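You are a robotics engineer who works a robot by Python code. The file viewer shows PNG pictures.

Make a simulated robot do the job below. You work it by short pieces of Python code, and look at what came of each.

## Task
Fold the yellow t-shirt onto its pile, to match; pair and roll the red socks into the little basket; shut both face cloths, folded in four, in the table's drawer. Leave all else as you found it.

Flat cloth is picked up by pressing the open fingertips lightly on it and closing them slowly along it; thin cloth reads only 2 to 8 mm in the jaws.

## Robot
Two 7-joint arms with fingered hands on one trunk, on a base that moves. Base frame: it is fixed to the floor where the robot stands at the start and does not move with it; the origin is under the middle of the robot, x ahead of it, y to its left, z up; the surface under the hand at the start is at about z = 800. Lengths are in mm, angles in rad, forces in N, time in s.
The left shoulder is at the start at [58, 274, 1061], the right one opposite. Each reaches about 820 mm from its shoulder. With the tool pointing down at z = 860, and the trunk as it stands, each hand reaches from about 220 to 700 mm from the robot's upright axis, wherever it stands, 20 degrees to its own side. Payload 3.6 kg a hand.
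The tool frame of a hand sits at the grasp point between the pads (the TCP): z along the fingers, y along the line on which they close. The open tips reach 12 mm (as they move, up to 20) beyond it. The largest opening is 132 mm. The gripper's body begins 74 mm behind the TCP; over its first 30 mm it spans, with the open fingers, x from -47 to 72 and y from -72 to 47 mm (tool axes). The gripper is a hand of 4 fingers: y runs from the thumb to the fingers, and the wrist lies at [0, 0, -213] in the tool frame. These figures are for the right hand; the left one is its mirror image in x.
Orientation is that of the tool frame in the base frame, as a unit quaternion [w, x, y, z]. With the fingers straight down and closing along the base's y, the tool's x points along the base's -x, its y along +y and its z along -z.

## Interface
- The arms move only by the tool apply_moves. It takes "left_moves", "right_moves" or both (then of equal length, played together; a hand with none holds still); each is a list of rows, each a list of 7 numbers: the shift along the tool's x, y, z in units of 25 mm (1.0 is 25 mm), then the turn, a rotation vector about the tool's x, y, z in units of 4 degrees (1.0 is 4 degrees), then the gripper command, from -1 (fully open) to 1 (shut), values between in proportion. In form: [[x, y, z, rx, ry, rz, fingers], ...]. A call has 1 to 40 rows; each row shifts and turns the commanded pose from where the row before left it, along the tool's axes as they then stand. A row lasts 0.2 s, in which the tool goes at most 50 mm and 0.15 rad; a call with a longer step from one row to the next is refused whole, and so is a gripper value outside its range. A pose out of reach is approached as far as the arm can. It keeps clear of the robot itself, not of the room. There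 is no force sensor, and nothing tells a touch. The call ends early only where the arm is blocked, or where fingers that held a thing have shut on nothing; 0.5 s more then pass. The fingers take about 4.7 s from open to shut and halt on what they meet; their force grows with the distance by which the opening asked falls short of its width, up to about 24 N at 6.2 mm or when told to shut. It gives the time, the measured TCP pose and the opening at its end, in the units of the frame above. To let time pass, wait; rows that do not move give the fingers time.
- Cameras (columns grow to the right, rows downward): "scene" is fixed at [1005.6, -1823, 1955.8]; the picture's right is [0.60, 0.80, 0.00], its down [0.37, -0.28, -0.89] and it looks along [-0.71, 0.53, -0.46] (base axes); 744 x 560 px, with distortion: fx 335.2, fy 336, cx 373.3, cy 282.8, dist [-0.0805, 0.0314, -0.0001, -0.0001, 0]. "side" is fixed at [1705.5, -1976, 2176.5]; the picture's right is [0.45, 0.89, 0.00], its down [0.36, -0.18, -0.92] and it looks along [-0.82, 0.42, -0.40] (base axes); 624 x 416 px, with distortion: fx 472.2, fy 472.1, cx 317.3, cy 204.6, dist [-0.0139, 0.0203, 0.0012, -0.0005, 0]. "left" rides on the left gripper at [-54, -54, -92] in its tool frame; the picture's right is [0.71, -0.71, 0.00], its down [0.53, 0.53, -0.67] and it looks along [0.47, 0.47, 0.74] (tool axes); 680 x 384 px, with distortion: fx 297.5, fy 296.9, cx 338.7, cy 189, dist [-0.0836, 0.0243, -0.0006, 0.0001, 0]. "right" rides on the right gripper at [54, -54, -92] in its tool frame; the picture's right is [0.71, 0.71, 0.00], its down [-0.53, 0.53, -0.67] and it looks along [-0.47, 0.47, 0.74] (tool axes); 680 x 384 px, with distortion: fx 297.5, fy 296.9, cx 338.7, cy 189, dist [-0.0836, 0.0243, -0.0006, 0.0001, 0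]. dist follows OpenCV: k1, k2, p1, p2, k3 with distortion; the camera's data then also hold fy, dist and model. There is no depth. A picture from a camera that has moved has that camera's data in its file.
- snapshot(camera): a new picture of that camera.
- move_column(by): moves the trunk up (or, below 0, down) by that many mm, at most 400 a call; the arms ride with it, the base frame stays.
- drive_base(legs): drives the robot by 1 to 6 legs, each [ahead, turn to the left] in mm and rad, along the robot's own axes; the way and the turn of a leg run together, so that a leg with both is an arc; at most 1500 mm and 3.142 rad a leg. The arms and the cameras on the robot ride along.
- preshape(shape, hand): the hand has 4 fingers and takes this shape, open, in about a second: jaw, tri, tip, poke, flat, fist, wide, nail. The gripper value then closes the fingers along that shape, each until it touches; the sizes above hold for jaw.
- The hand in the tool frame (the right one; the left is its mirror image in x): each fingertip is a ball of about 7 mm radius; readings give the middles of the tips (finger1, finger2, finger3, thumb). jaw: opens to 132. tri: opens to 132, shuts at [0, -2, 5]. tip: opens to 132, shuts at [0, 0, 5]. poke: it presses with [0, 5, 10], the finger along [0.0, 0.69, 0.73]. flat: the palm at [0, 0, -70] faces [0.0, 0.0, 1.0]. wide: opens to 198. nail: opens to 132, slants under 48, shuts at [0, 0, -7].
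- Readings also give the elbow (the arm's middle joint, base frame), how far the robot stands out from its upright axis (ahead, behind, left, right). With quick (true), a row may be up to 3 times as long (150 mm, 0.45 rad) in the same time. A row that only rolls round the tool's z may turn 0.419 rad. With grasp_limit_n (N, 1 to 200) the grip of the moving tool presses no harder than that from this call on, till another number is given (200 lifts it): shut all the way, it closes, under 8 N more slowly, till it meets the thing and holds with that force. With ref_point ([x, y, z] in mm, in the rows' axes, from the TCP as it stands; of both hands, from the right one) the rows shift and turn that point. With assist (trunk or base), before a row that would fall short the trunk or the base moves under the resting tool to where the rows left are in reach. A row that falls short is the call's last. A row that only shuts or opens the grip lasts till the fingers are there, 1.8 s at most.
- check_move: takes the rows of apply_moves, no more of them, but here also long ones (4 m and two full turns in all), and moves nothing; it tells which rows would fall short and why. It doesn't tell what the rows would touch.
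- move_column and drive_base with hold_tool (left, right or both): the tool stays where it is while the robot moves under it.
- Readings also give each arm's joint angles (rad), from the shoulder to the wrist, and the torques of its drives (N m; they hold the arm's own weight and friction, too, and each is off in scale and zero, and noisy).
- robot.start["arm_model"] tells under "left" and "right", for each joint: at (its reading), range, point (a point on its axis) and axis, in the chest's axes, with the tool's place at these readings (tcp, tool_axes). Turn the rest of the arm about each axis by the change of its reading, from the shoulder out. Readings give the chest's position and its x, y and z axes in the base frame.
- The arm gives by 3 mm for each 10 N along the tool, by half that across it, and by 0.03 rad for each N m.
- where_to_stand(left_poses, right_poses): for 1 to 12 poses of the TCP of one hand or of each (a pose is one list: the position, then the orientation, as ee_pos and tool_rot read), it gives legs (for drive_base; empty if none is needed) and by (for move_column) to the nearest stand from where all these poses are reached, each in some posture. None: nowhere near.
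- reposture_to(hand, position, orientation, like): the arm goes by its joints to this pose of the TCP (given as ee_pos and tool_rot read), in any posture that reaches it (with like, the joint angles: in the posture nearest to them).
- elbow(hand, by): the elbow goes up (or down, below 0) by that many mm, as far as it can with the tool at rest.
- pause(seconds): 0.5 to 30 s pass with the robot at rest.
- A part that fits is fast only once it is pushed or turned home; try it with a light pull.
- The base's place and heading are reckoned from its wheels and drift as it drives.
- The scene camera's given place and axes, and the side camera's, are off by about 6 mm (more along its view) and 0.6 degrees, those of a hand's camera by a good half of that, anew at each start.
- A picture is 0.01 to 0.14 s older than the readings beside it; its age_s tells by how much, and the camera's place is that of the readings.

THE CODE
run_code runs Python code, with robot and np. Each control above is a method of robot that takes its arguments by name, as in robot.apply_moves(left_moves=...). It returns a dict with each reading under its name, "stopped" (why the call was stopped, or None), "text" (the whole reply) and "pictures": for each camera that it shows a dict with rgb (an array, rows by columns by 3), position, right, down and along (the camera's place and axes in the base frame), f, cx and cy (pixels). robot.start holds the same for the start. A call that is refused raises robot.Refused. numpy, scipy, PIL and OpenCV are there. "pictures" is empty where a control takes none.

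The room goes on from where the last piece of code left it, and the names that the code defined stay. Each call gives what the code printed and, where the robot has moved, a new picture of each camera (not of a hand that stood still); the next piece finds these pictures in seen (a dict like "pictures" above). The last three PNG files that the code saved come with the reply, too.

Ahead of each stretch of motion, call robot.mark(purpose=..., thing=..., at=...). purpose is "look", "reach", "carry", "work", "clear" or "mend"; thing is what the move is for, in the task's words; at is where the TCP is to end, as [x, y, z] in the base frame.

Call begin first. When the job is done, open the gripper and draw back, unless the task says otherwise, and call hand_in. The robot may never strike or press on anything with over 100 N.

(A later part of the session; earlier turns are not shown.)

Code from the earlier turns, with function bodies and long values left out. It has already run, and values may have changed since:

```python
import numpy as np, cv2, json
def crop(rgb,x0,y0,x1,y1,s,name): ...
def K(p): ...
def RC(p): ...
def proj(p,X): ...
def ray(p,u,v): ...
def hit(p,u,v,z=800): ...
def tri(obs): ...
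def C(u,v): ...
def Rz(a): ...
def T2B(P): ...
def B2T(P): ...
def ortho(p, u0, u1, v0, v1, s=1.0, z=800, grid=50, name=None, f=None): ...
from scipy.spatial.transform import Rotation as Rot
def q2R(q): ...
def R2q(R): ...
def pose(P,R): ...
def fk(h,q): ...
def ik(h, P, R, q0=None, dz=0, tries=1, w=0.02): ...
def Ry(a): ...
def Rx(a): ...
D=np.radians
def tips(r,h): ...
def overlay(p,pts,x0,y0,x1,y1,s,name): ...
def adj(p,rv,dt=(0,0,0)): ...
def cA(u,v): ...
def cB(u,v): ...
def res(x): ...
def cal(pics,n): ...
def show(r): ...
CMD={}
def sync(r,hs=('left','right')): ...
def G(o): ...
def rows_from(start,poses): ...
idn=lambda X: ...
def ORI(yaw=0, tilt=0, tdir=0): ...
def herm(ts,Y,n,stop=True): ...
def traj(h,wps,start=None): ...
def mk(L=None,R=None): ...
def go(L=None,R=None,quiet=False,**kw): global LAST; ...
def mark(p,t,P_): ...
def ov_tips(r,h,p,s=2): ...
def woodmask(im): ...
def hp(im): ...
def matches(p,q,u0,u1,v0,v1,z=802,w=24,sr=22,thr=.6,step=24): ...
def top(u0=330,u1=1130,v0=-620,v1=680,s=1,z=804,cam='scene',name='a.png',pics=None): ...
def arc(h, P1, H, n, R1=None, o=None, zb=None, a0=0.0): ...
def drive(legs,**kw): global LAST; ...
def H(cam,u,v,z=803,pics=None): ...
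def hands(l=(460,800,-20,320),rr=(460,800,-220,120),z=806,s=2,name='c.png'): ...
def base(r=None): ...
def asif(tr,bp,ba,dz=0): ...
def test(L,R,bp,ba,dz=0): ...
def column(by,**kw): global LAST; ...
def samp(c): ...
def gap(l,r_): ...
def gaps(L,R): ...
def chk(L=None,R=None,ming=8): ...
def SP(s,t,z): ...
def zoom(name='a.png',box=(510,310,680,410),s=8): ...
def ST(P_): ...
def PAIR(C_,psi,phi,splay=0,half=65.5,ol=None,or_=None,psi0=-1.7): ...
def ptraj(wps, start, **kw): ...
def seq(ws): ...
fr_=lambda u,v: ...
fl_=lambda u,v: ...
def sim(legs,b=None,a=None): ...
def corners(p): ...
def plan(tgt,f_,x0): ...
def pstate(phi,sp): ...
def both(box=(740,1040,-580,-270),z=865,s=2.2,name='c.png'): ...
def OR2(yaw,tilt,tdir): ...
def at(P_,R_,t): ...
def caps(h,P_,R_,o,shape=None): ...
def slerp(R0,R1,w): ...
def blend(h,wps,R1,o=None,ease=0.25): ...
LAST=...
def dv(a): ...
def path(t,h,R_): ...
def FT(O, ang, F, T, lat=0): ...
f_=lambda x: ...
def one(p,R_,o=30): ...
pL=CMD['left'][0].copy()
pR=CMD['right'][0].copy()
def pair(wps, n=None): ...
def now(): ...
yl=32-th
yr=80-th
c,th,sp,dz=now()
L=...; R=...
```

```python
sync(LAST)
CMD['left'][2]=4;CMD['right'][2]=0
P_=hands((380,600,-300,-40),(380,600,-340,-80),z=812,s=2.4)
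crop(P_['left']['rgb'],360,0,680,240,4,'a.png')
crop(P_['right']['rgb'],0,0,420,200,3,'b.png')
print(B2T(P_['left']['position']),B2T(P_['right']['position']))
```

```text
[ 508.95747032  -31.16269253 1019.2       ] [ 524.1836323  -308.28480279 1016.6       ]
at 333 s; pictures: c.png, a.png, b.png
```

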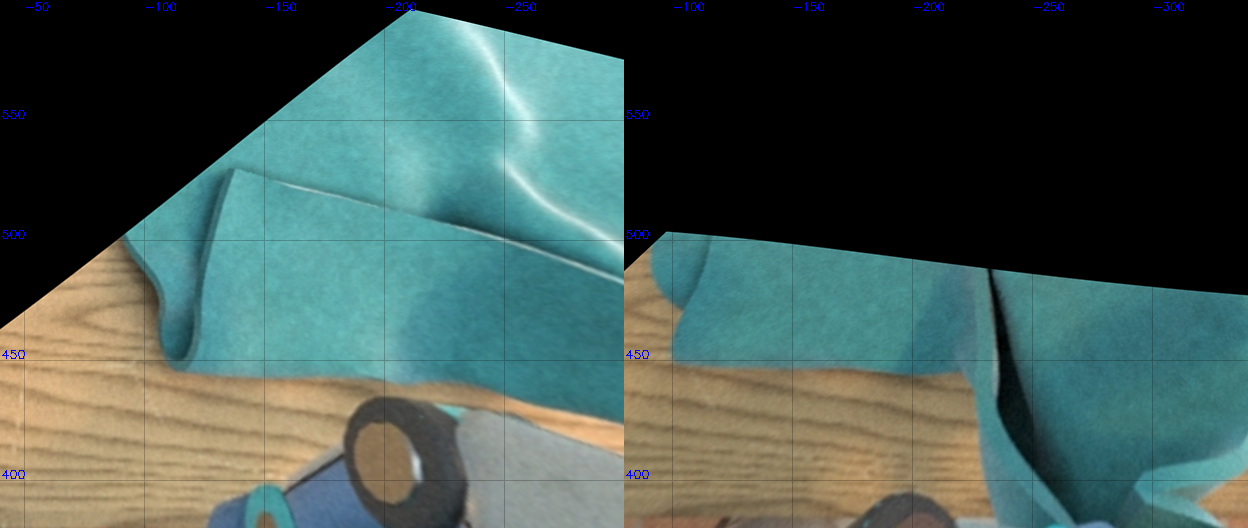

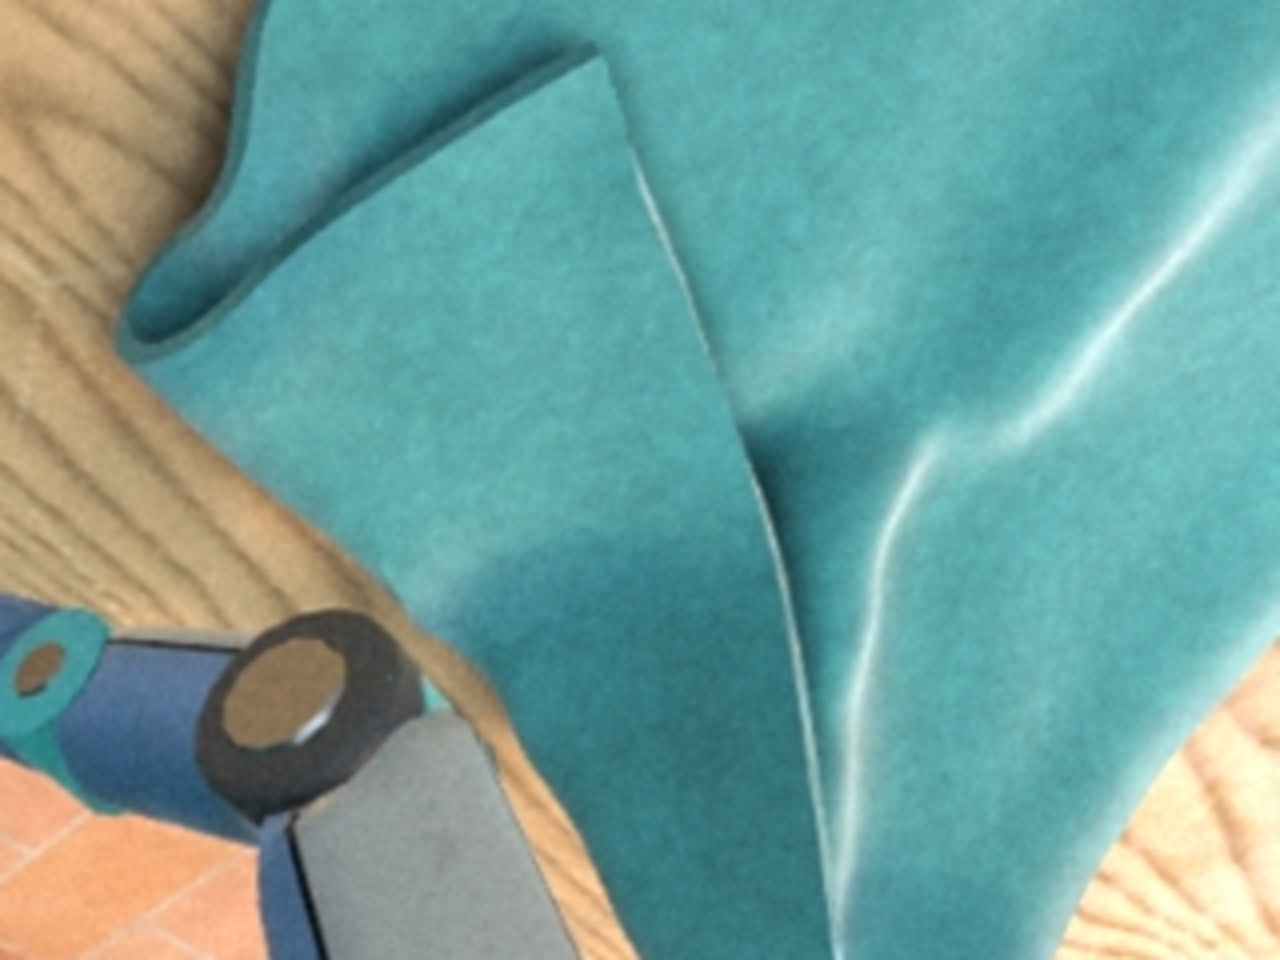

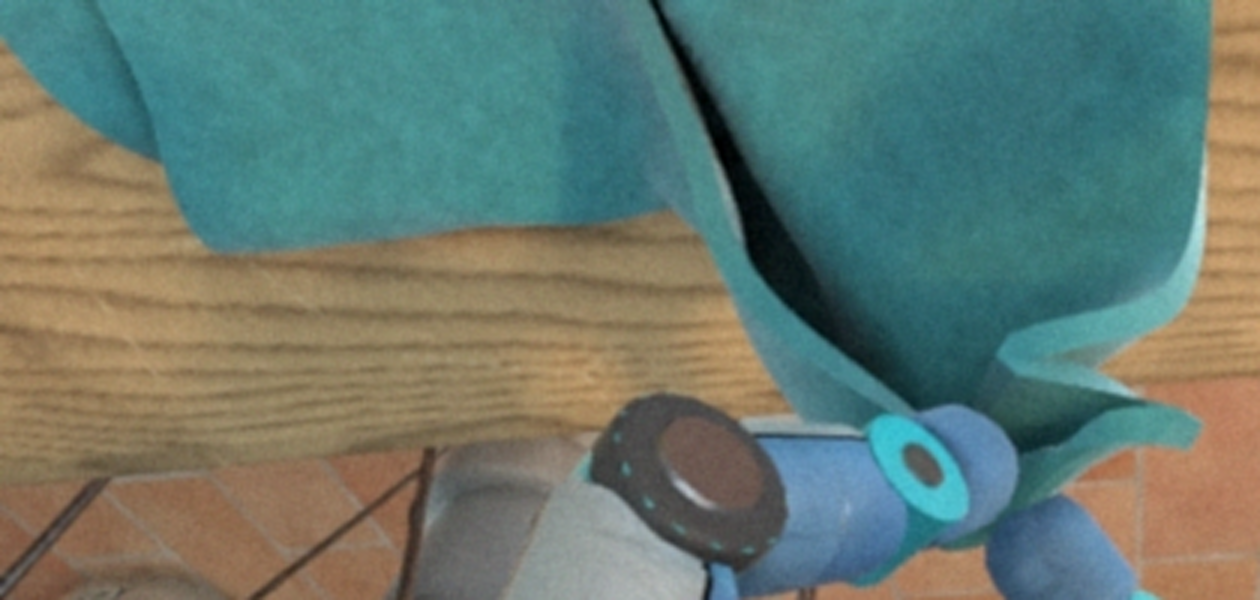

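```python
O=np.array([508,-128,0.])
w=[(12,*FT(O,-105,(-22,838),(26,852))),(16,*FT(O,-105,(-16,813.5),(30,828))),(23,*FT(O,-105,(17,813.5),(28,822))),(25,None,None,0)]
w[2]=w[2][:3]+(0,)
mark('mend','face cloth (teal)',w[2][1])
L=traj('left',w)
L=[(p,slerp(CMD['left'][1],w[0][2],(i+1)/12) if i<12 else R_,o) for i,(p,R_,o) in enumerate(L)]
if chk(L,None):
    r=go(L,None)
    crop(robot.snapshot(camera='left')['pictures']['left']['rgb'],190,30,520,270,4,'a.png')
```

```text
gaps [49, 48, 48, 51, 56, 63, 72, 83, 95, 108, 108, 100, 100, 100, 101, 101, 102, 105, 109, 115, 119, 123, 125, 125, 125]
left_moves 25 max step 13.4 max rot 0.143
every row is in reach
left at [ 502.6 -146.8  821.3] err [-0.4  0.  -0.4] [ 0.002 -0.002  0.001] open 0.0 tips [[-96.2, -0.3, -9.2], [-0.1, 3.8, 9.2], [94.4, -0.5, -7.8], [-0.1, -4.1, 7.9]] q [ 1.28  0.4  -1.33  1.79 -1.83  0.88 -0.09]
at 339 s; pictures: scene, left, side, a.png
```

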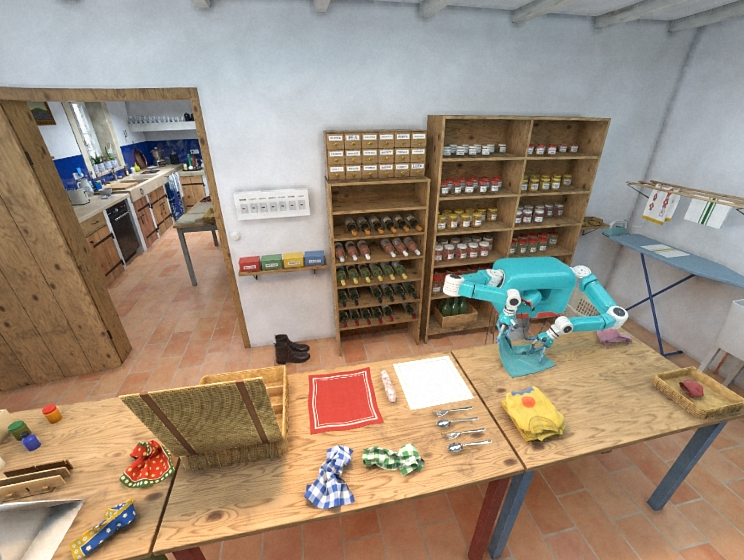

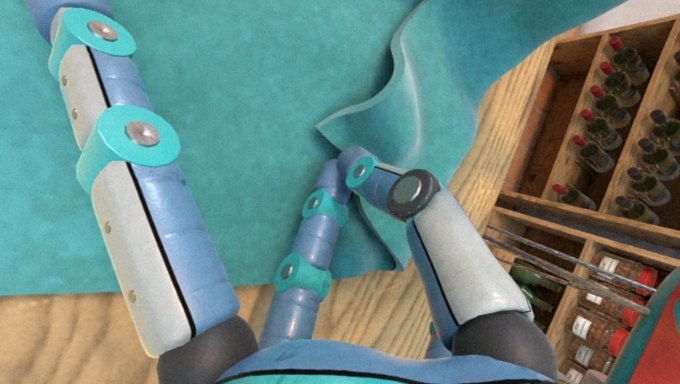

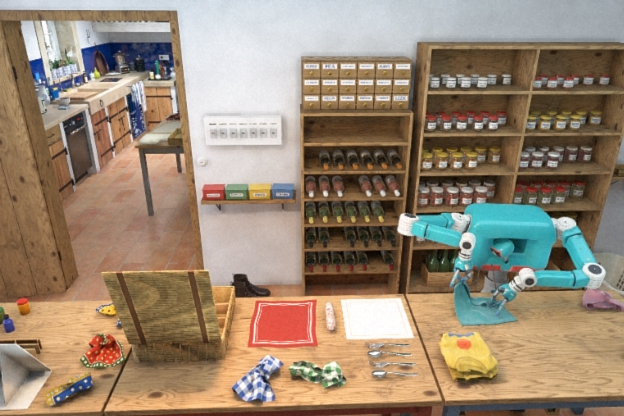

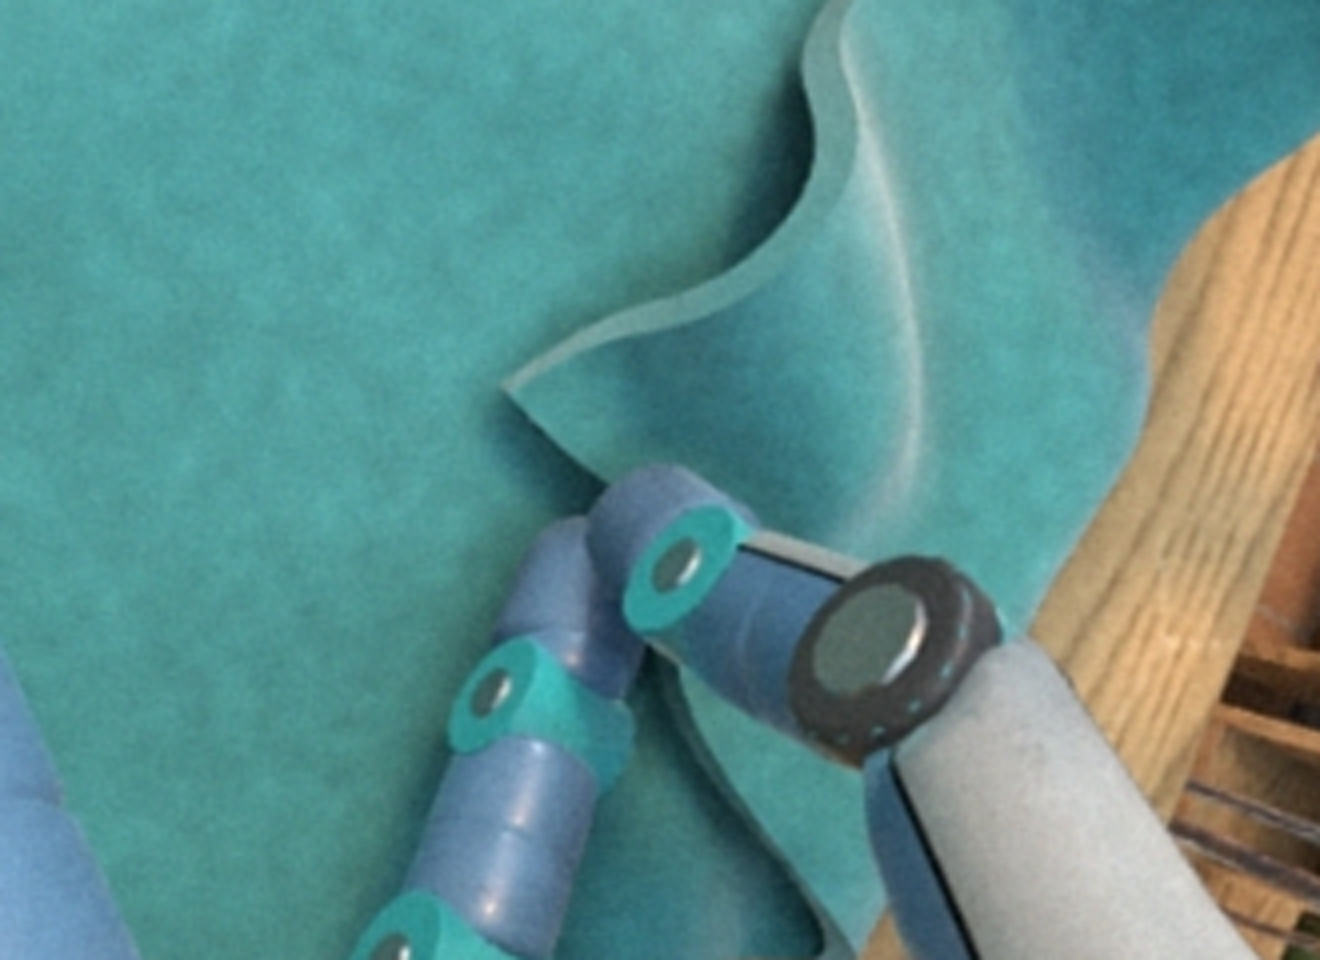

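```python
P_=hands((430,590,-260,-80),(430,590,-260,-80),z=818,s=3.4)
top(380,700,-400,-20,2.6,815,name='b.png')
print(B2T(P_['left']['position']))
pl=P_['left']
for nm,(x,y) in dict(corner=(316,127),foot1=(365,104),crest=(398,65),crest2=(418,130)).items():
    print(nm,[B2T(hit(pl,x,y,z)).round(0).tolist() for z in (810,820,830)])
```

```text
[ 557.79126639 -147.33541033  928.3       ]
corner [[515.0, -163.0, 810.0], [518.0, -161.0, 820.0], [522.0, -160.0, 830.0]]
foot1 [[497.0, -181.0, 810.0], [502.0, -178.0, 820.0], [507.0, -175.0, 830.0]]
crest [[488.0, -204.0, 810.0], [494.0, -200.0, 820.0], [500.0, -195.0, 830.0]]
crest2 [[464.0, -182.0, 810.0], [472.0, -179.0, 820.0], [480.0, -176.0, 830.0]]
at 341 s; pictures: c.png, b.png
```

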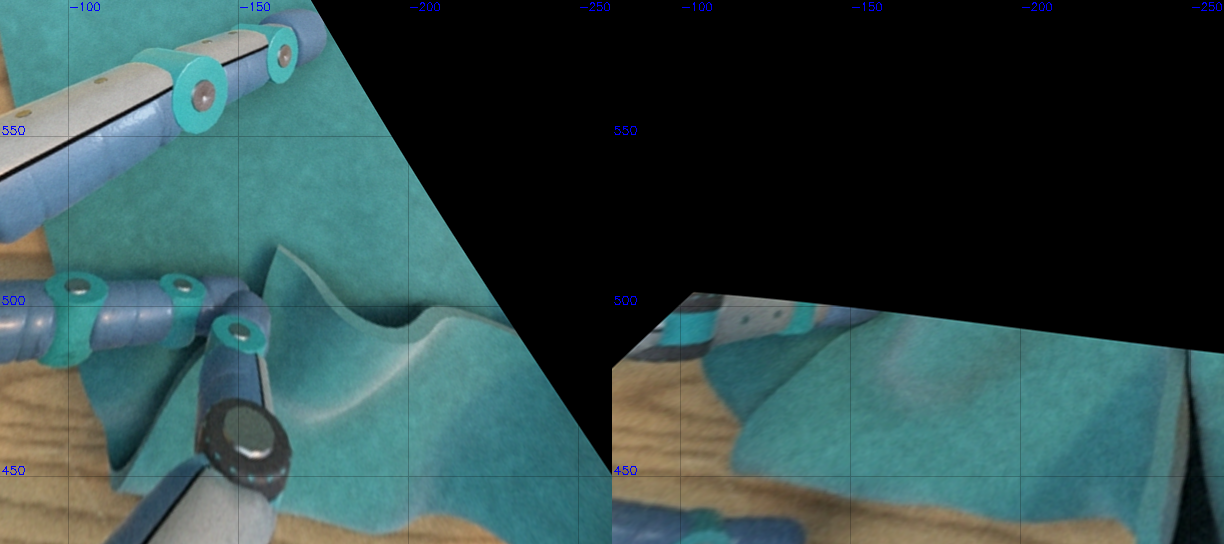

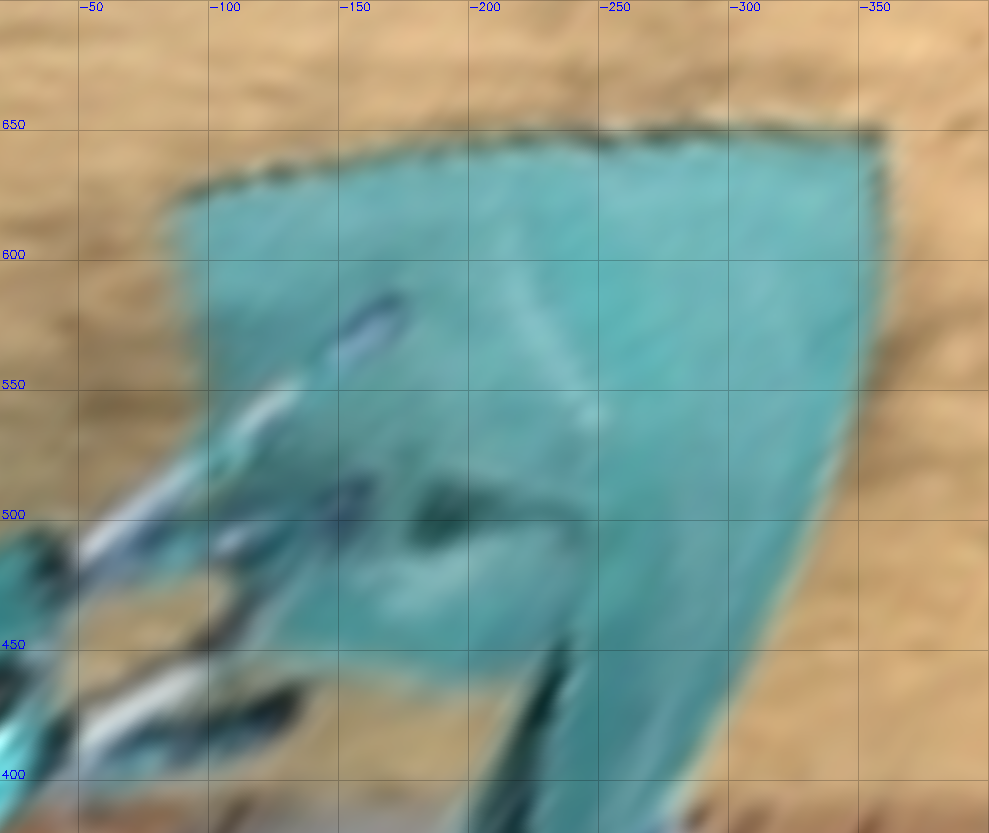

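```python
O=np.array([506,-127,0.])
w=[(4,*FT(O,-105,(24,826),(48,842))),(9,*FT(O,-105,(36,828),(86,836))),(12,*FT(O,-105,(38,813),(90,814))),(20,*FT(O,-105,(55,814),(68,814))),(22,None,None,0)]
w[3]=w[3][:3]+(0,)
mark('mend','face cloth (teal)',w[3][1])
L=traj('left',w)
if chk(L,None):
    r=go(L,None)
    crop(robot.snapshot(camera='left')['pictures']['left']['rgb'],190,30,520,270,4,'a.png')
```

```text
gaps [122, 116, 108, 101, 91, 76, 61, 48, 41, 38, 34, 28, 27, 26, 26, 26, 26, 26, 26, 26, 26, 26]
left_moves 22 max step 8.9 max rot 0.106
left hand would fall short: row 11, 12 (row 11: the arm would meet the robot's body; short by 5.0 mm and 0.035 rad; the last pose is in reach with the trunk moved by -250.0 mm; with assist the robot looks for a place from which the rows are in reach)
at 341 s; pictures: scene, side
```

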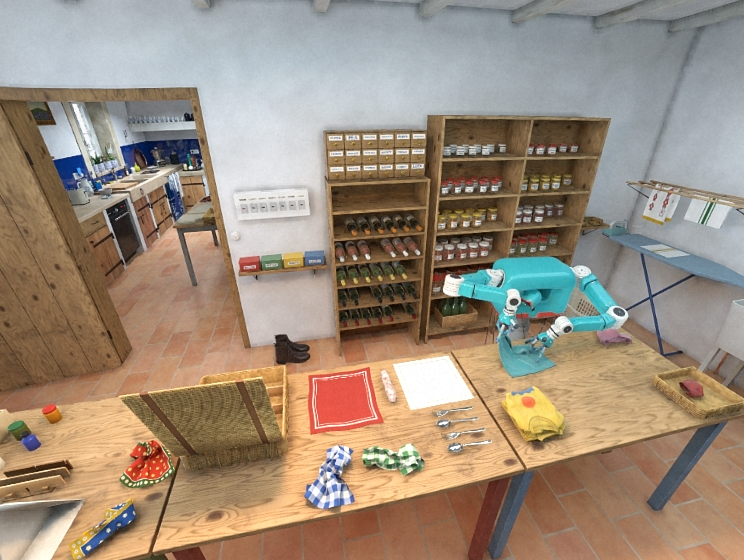

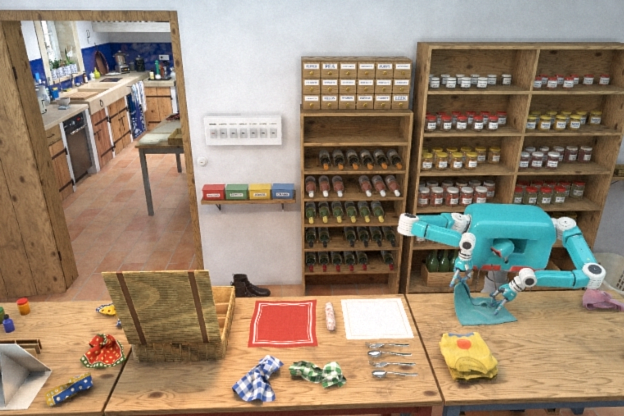

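```python
w=[(4,*FT(O,-105,(24,826),(48,842))),(9,*FT(O,-105,(36,828),(86,839))),(12,*FT(O,-105,(38,812),(89,819))),(20,*FT(O,-105,(55,814),(68,817))),(22,None,None,0)]
w[3]=w[3][:3]+(0,)
L=traj('left',w)
RRl=Rot.from_rotvec(Rz(D(75))@np.array([0,-1.,0])*D(14)).as_matrix()@CMD['right'][1]
R=traj('right',[(8,None,RRl,0)])
if chk(L,R):
    r=go(L,R)
    crop(robot.snapshot(camera='left')['pictures']['left']['rgb'],190,30,520,270,4,'a.png')
```

```text
gaps [123, 118, 112, 106, 98, 86, 72, 61, 54, 52, 54, 55, 56, 56, 57, 58, 60, 61, 61, 62, 62, 62]
left_moves 22 max step 8.7 max rot 0.094
right_moves 22 max step 0.0 max rot 0.045
every row is in reach
left at [ 490.4 -185.   820.8] err [0.  0.3 0.4] [ 0.003  0.001 -0.004] open 10.6 tips [[-75.0, 0.0, 3.7], [0.0, 5.5, 1.2], [84.4, -0.6, -0.2], [1.1, -9.3, 3.9]] q [ 1.56  0.08 -1.39  1.46 -1.68  1.23 -0.02]
right at [ 441.2 -300.7  929.7] err [-0.3  0.4 -0.2] [-0.001 -0.004 -0.002] open 13.4 tips [[83.0, -0.1, 0.3], [0.8, 5.9, 1.4], [-74.5, 1.1, 4.4], [0.3, -8.1, 3.0]] q [ 1.32  1.62 -1.16  2.43 -1.26  1.24  0.24]
at 347 s; pictures: scene, right, left, side, a.png
```

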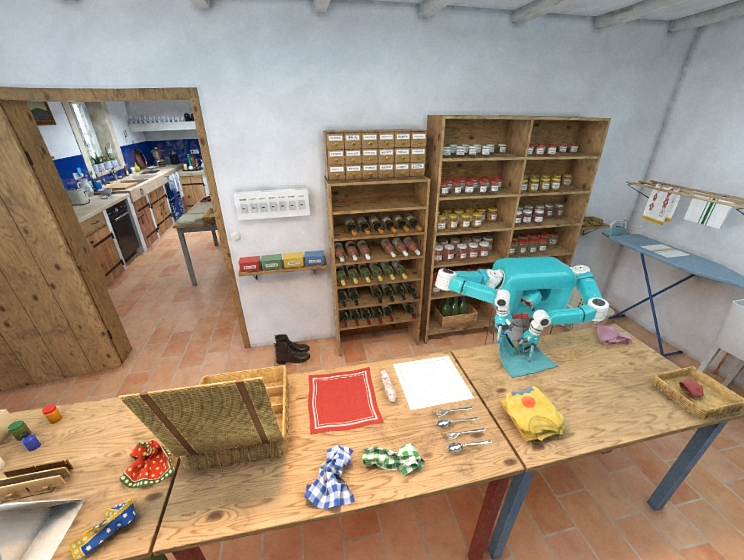

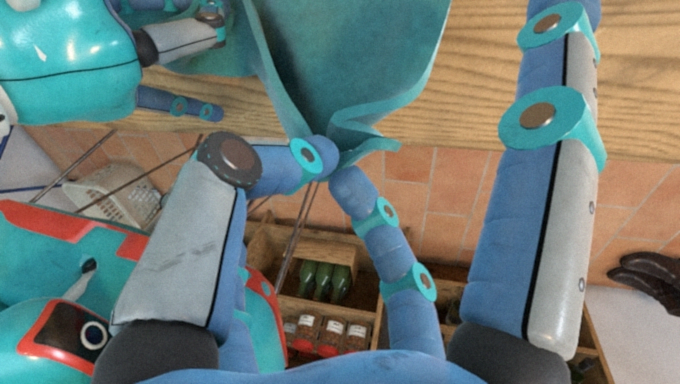

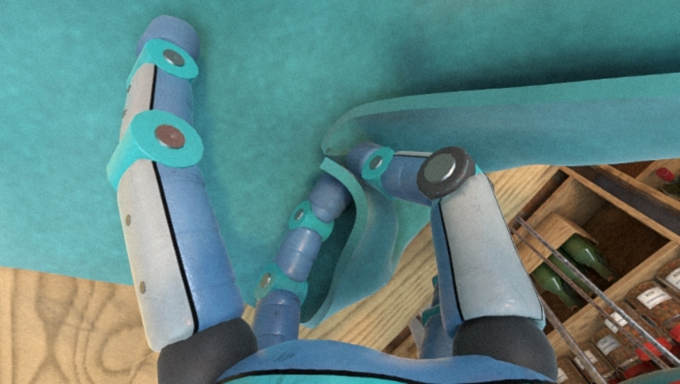

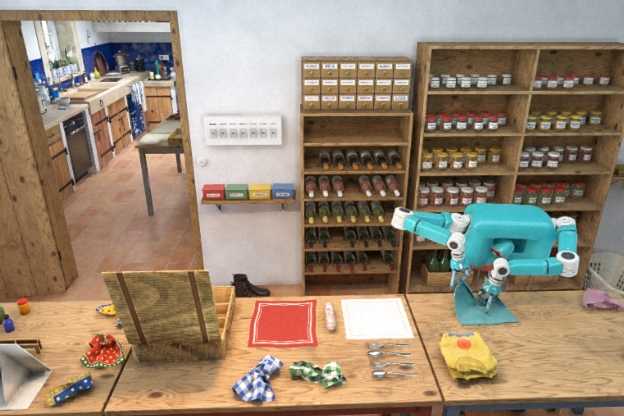

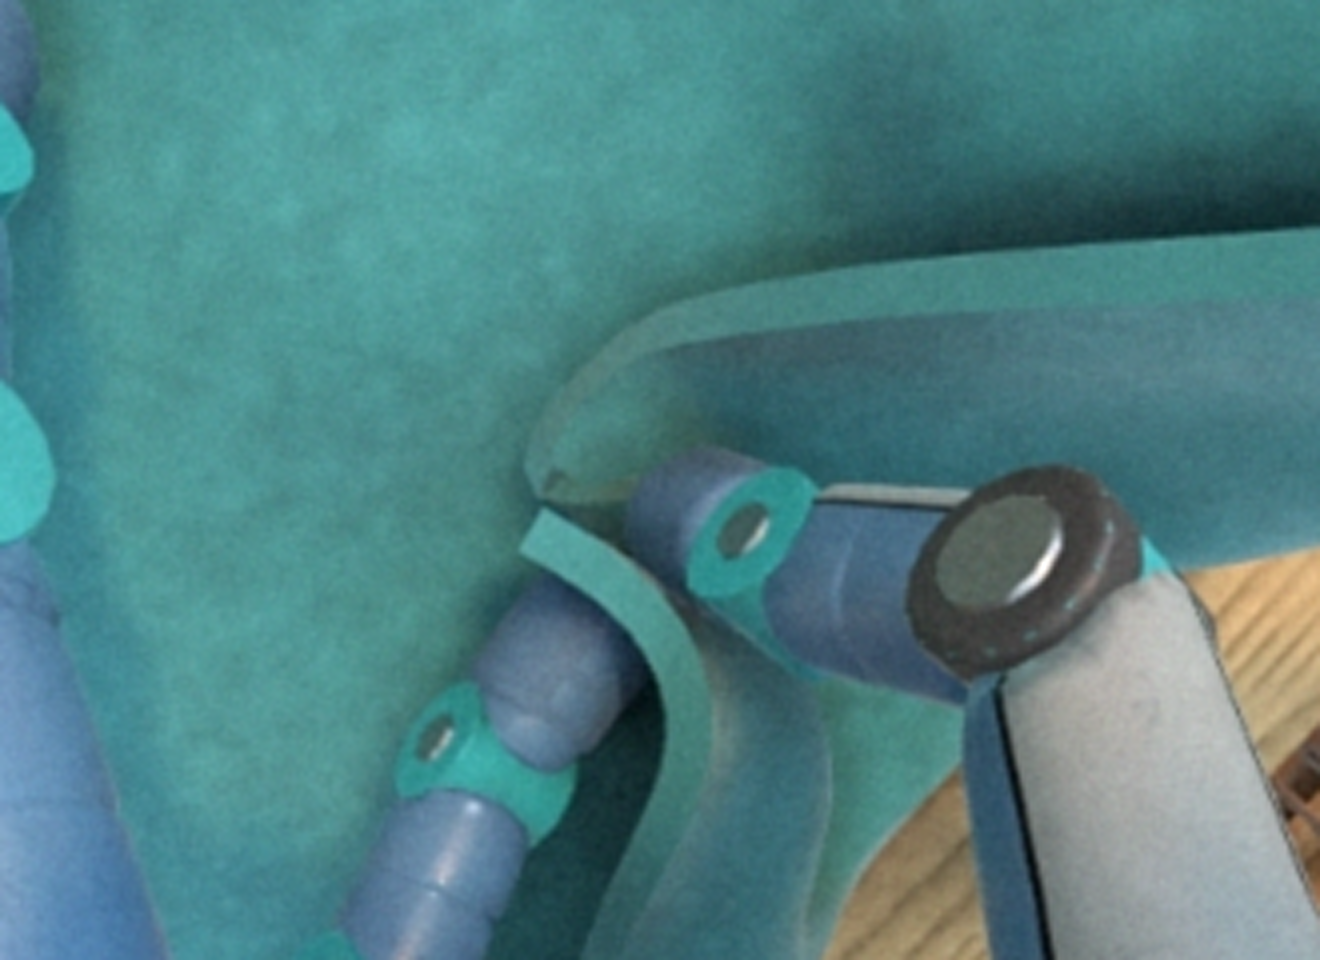

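```python
RLf=ORI(-50,14,220);RRf=ORI(132,0,0)
mark('work','face cloth (teal)',[600,-82,828])
L=traj('left',[(4,[480,-160,862],ORI(-22,13,250)),(10,[462,-90,922],ORI(-42,10,228)),(16,[520,-86,912],RLf),(22,[575,-84,862],RLf)])
R=traj('right',[(4,[443,-303,930],RRl),(10,[470,-314,926],ORI(131,5,75)),(16,[532,-314,914],RRf),(22,[590,-314,862],RRf)])
if chk(L,R):
    r=go(L,R)
    P_=hands((460,700,-220,-20),(460,700,-400,-200),z=806,s=2.8)
    top(380,700,-400,-20,2.6,806,name='b.png')
    zoom('a.png',(470,300,610,400),8)
```

```text
gaps [59, 55, 53, 54, 59, 68, 82, 91, 95, 96, 95, 95, 94, 94, 94, 94, 95, 95, 96, 96, 96, 97]
left_moves 22 max step 20.5 max rot 0.07
right_moves 22 max step 17.4 max rot 0.035
every row is in reach
left at [575.9 -84.6 861.9] err [ 0.9 -0.6 -0.1] [ 0.002  0.005 -0.002] open 10.9 tips [[-75.0, 0.0, 3.7], [0.3, 3.8, 1.0], [84.4, -0.6, -0.2], [1.1, -9.3, 3.9]] q [ 1.51  0.38 -1.26  1.48 -1.46  1.42 -0.93]
right at [ 590.3 -314.1  861.7] err [ 0.3 -0.1 -0.3] [0.    0.    0.001] open 13.4 tips [[83.0, -0.1, 0.3], [0.8, 5.9, 1.4], [-74.5, 1.1, 4.4], [0.3, -8.1, 3.0]] q [ 1.35  1.14 -1.28  1.88 -1.56  1.45  0.15]
at 353 s; pictures: scene, right, left, side, c.png, b.png, a.png
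```

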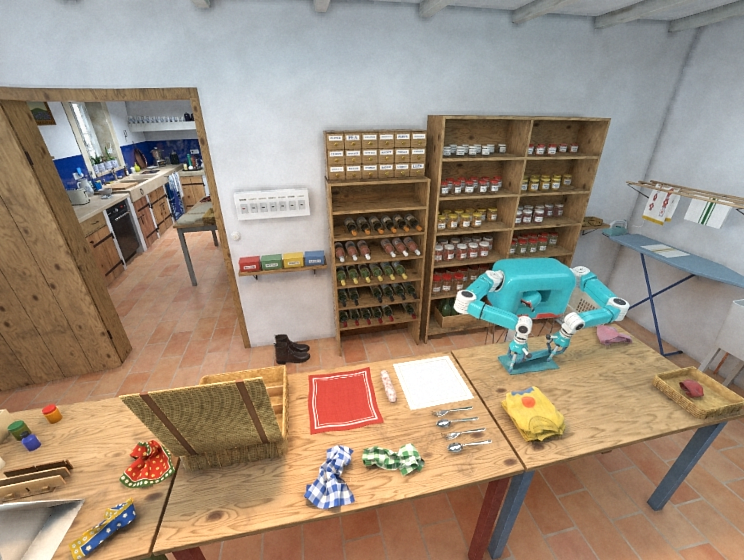

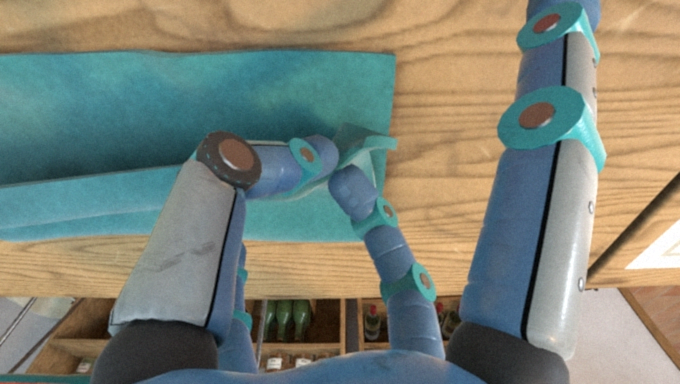

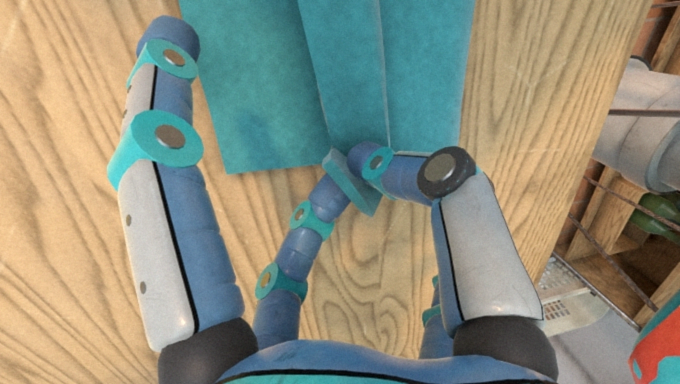

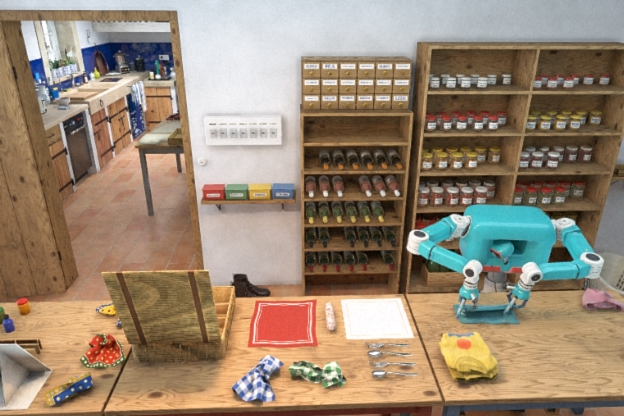

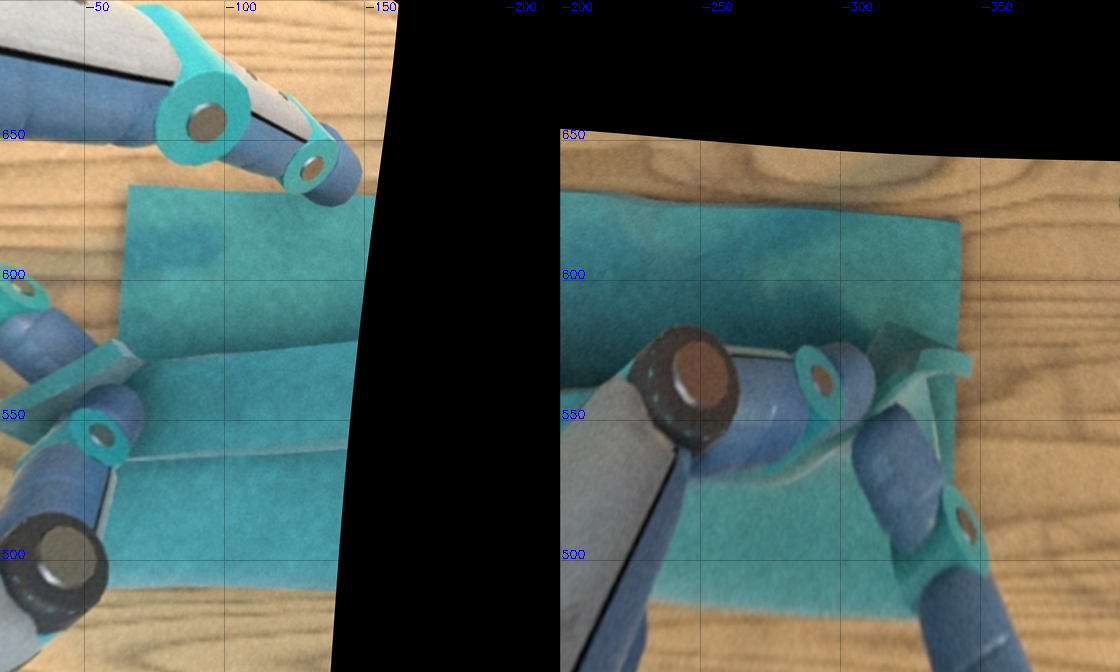

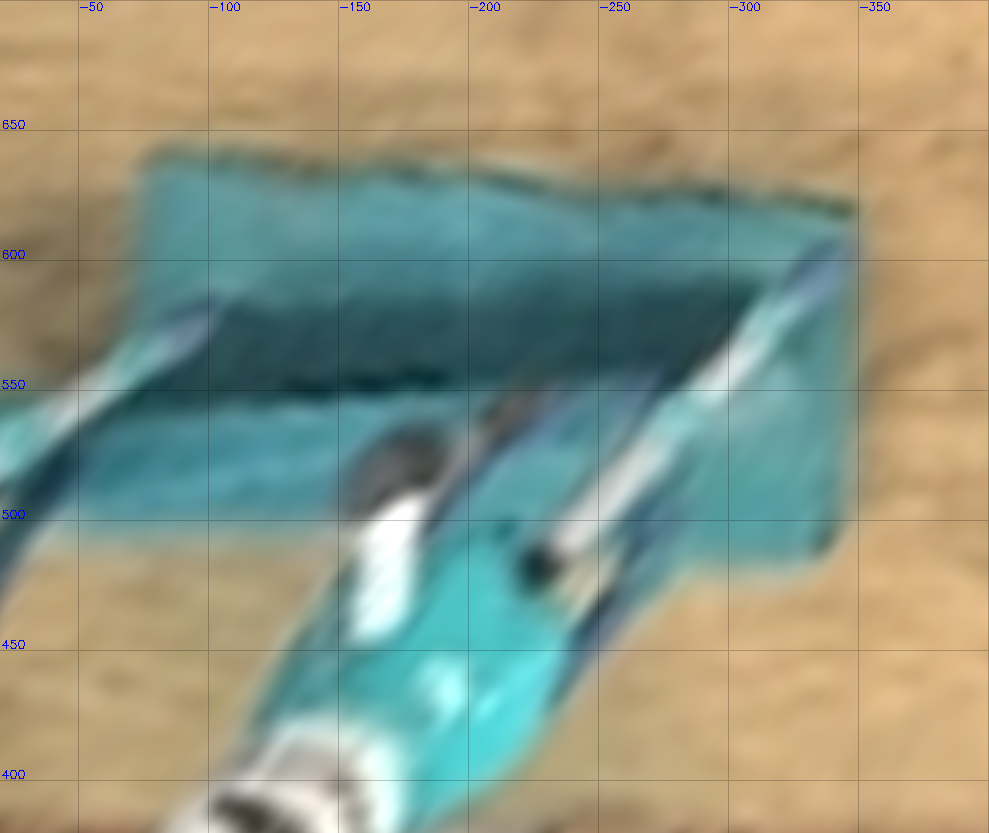

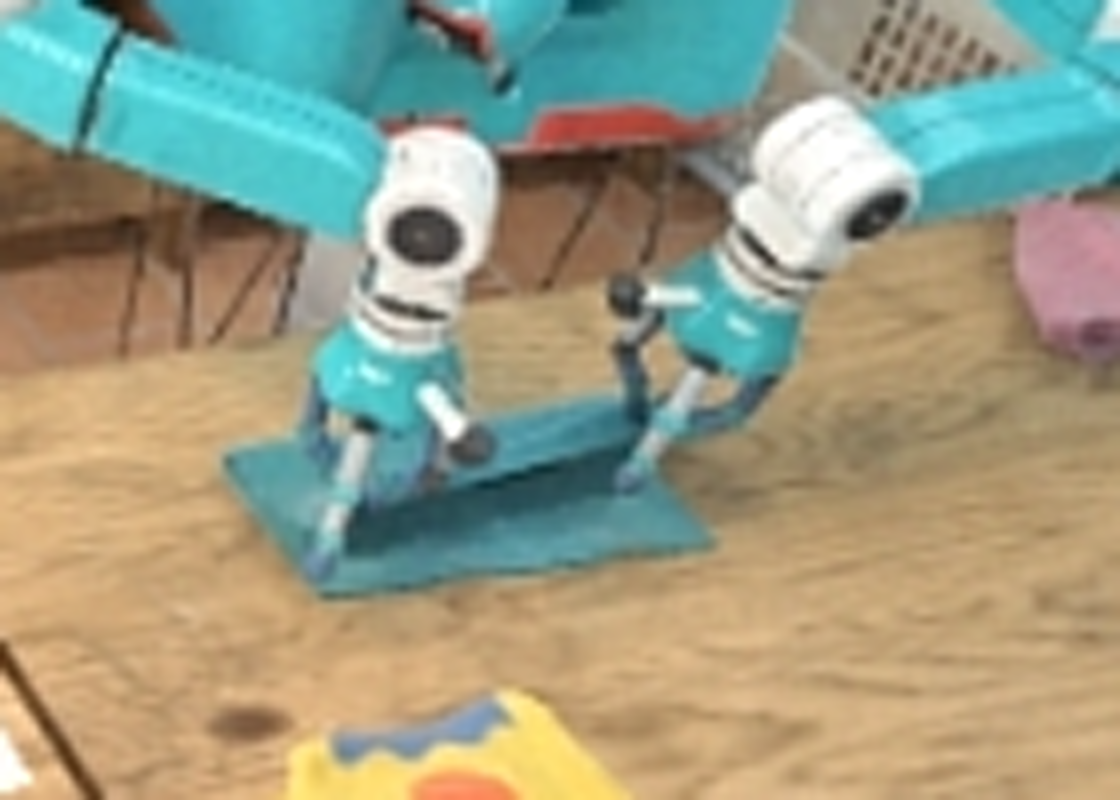

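```python
OL=np.array([617,-85,0.]);pr=np.array([599,-317,818.])
mark('work','face cloth (teal)',pr)
L=traj('left',[(3,[602,-85,842],RLf),(7,[618,-85,820],RLf,0),(14,*FT(OL,220,(-40,821),(-2,816))),(17,*FT(OL,220,(-44,848),(-4,846))),(22,[640,-50,900],ORI(-40),40)])
R=traj('right',[(3,[596,-316,842]),(7,pr,None,0),(14,pr+[1,-2,0],None,34),(17,pr+[1,-2,30],None,38),(22,[590,-335,890],None,40)])
if chk(L,R):
    r=go(L,R)
    P_=hands((460,700,-220,-20),(460,700,-400,-200),z=810,s=2.8)
    top(380,700,-400,-20,2.6,810,name='b.png')
    zoom('a.png',(470,300,610,400),8)
```

```text
gaps 90.0
left_moves 22 max step 14.4 max rot 0.08
right_moves 22 max step 12.4 max rot 0.0
every row is in reach
left at [640.1 -50.  899.7] err [ 0.1 -0.  -0.3] [0.004 0.001 0.001] open 38.9 tips [[-95.3, 0.0, -8.9], [0.2, 26.0, 4.6], [92.0, -0.1, -4.6], [-0.4, -27.0, 5.2]] q [ 1.65  0.41 -1.31  1.4  -1.51  1.55 -0.82]
right at [ 590.2 -335.5  890.6] err [ 0.2 -0.5  0.6] [-0.002 -0.002 -0.004] open 38.9 tips [[97.1, 0.2, -10.2], [-0.2, 25.7, 5.7], [-91.5, -0.2, -6.1], [-0.2, -26.5, 6.0]] q [ 1.39  1.2  -1.26  1.87 -1.5   1.49  0.09]
at 358 s; pictures: scene, right, left, side, c.png, b.png, a.png
```

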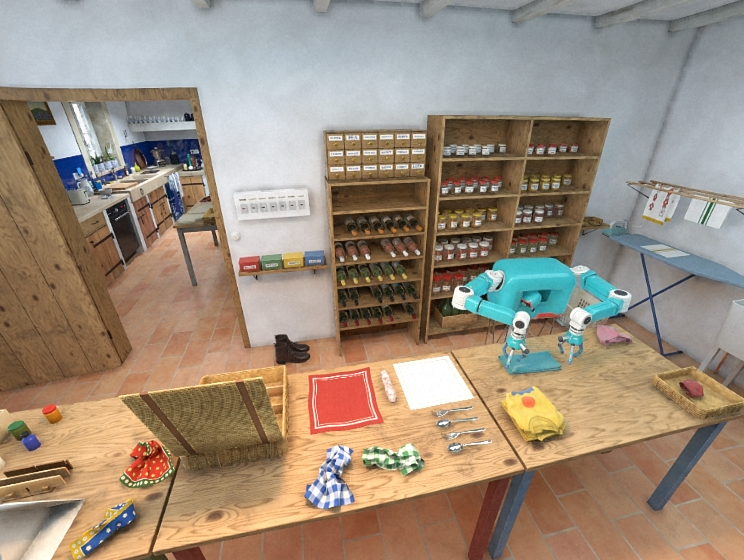

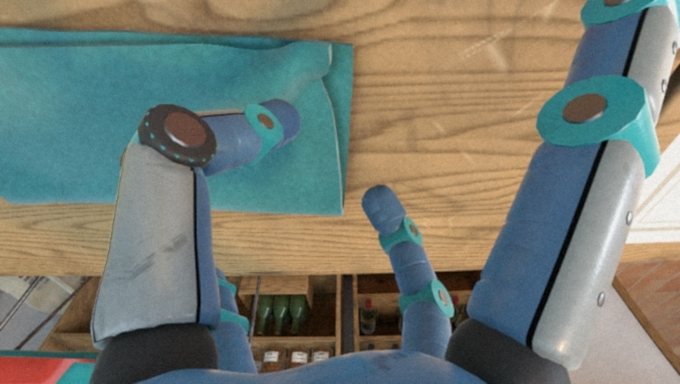

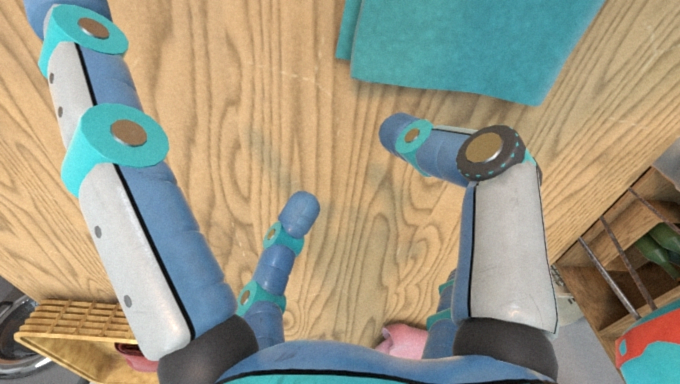

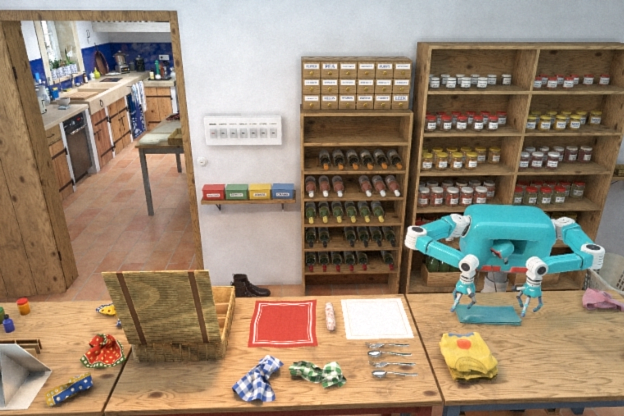

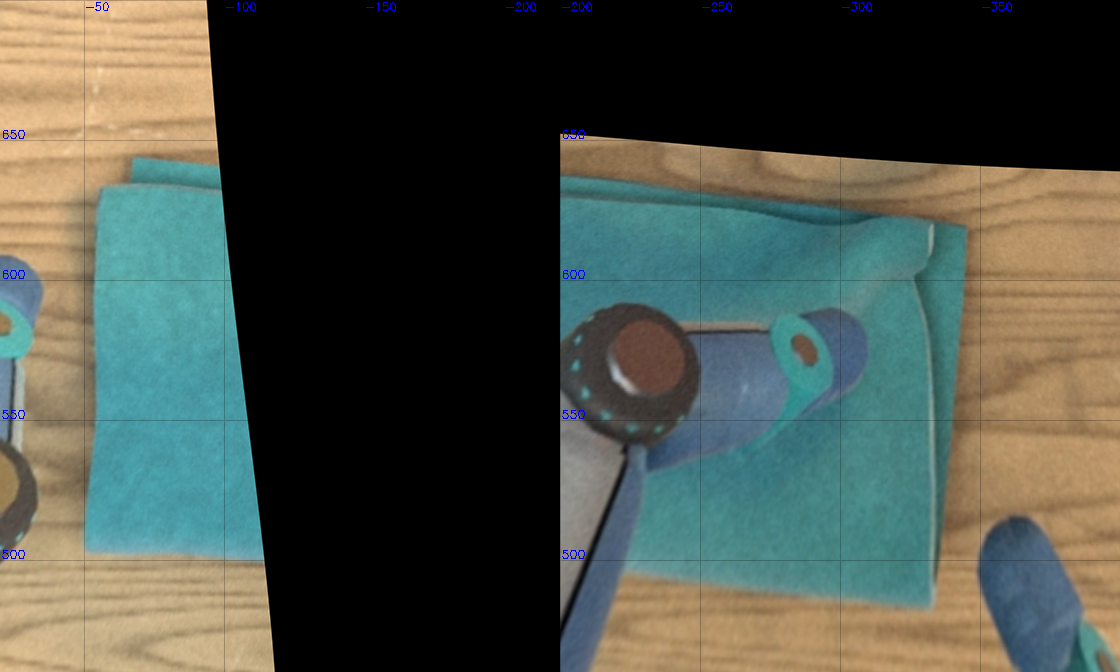

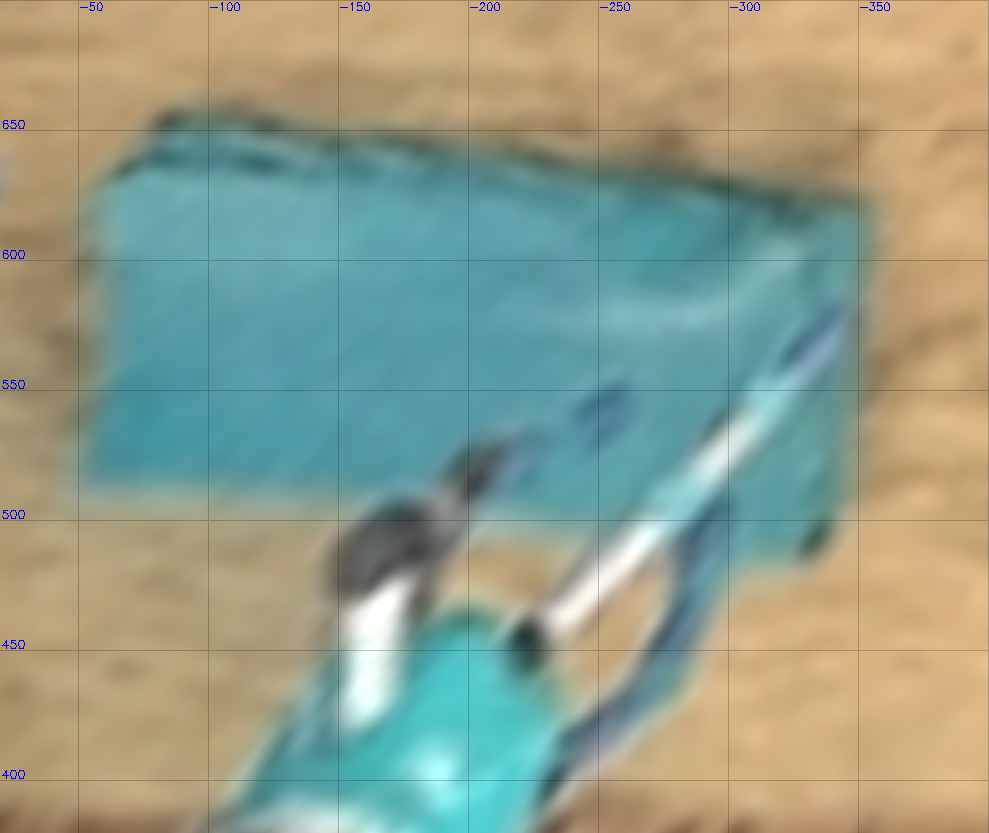

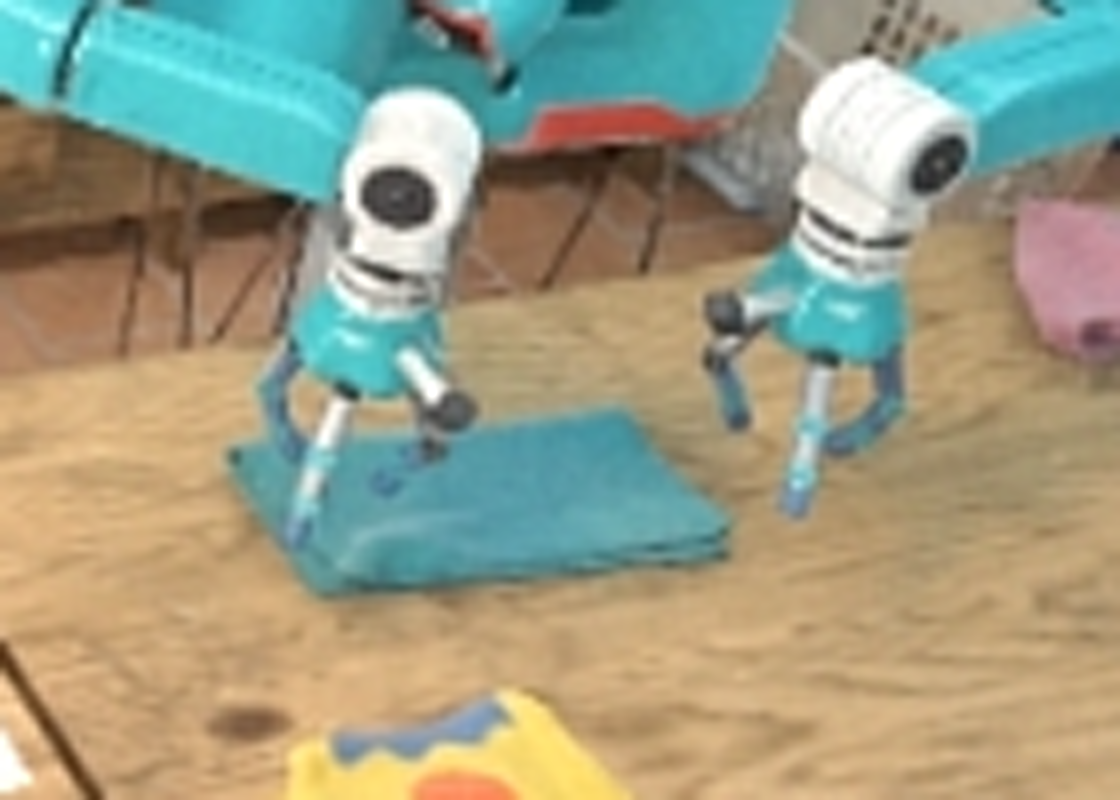

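```python
O=np.array([552,-339,0.])
w=[(8,*FT(O,86,(-14,826),(44,832))),(11,*FT(O,86,(-14,803.5),(44,808))),(12,None,None,None),(15,*FT(O,86,(2,804),(44,808))),(18,*FT(O,86,(16,810),(44,809))),(22,*FT(O,86,(30,810),(43,811))),(23,None,None,0)]
w[5]=w[5][:3]+(0,)
mark('reach','face cloth (teal)',w[5][1])
R=traj('right',w)
L=traj('left',[(18,[590,260,960],ORI(-40),60)])
if chk(L,R):
    r=go(L,R)
    crop(robot.snapshot(camera='right')['pictures']['right']['rgb'],160,30,490,270,4,'a.png')
```

```text
gaps 146.0
left_moves 23 max step 26.5 max rot 0.0
right_moves 23 max step 11.4 max rot 0.144
every row is in reach
left at [590.8 259.8 960.4] err [ 0.8 -0.2  0.4] [0.004 0.001 0.001] open 57.7 tips [[-95.3, 0.0, -8.9], [1.1, 36.0, 5.6], [91.6, -0.6, -5.8], [-0.2, -34.9, 6.0]] q [ 1.43  1.43 -1.12  2.16 -1.33  1.59 -1.08]
right at [ 554.3 -302.7  815.5] err [-0.2  0.3  0. ] [0.001 0.001 0.   ] open 13.4 tips [[74.9, -0.2, 3.9], [-0.3, 7.0, 1.1], [-83.1, 0.2, 1.0], [-0.7, -8.4, 2.5]] q [ 1.23  1.18 -1.29  2.   -1.63  1.31 -0.56]
at 363 s; pictures: scene, right, left, side, a.png
```

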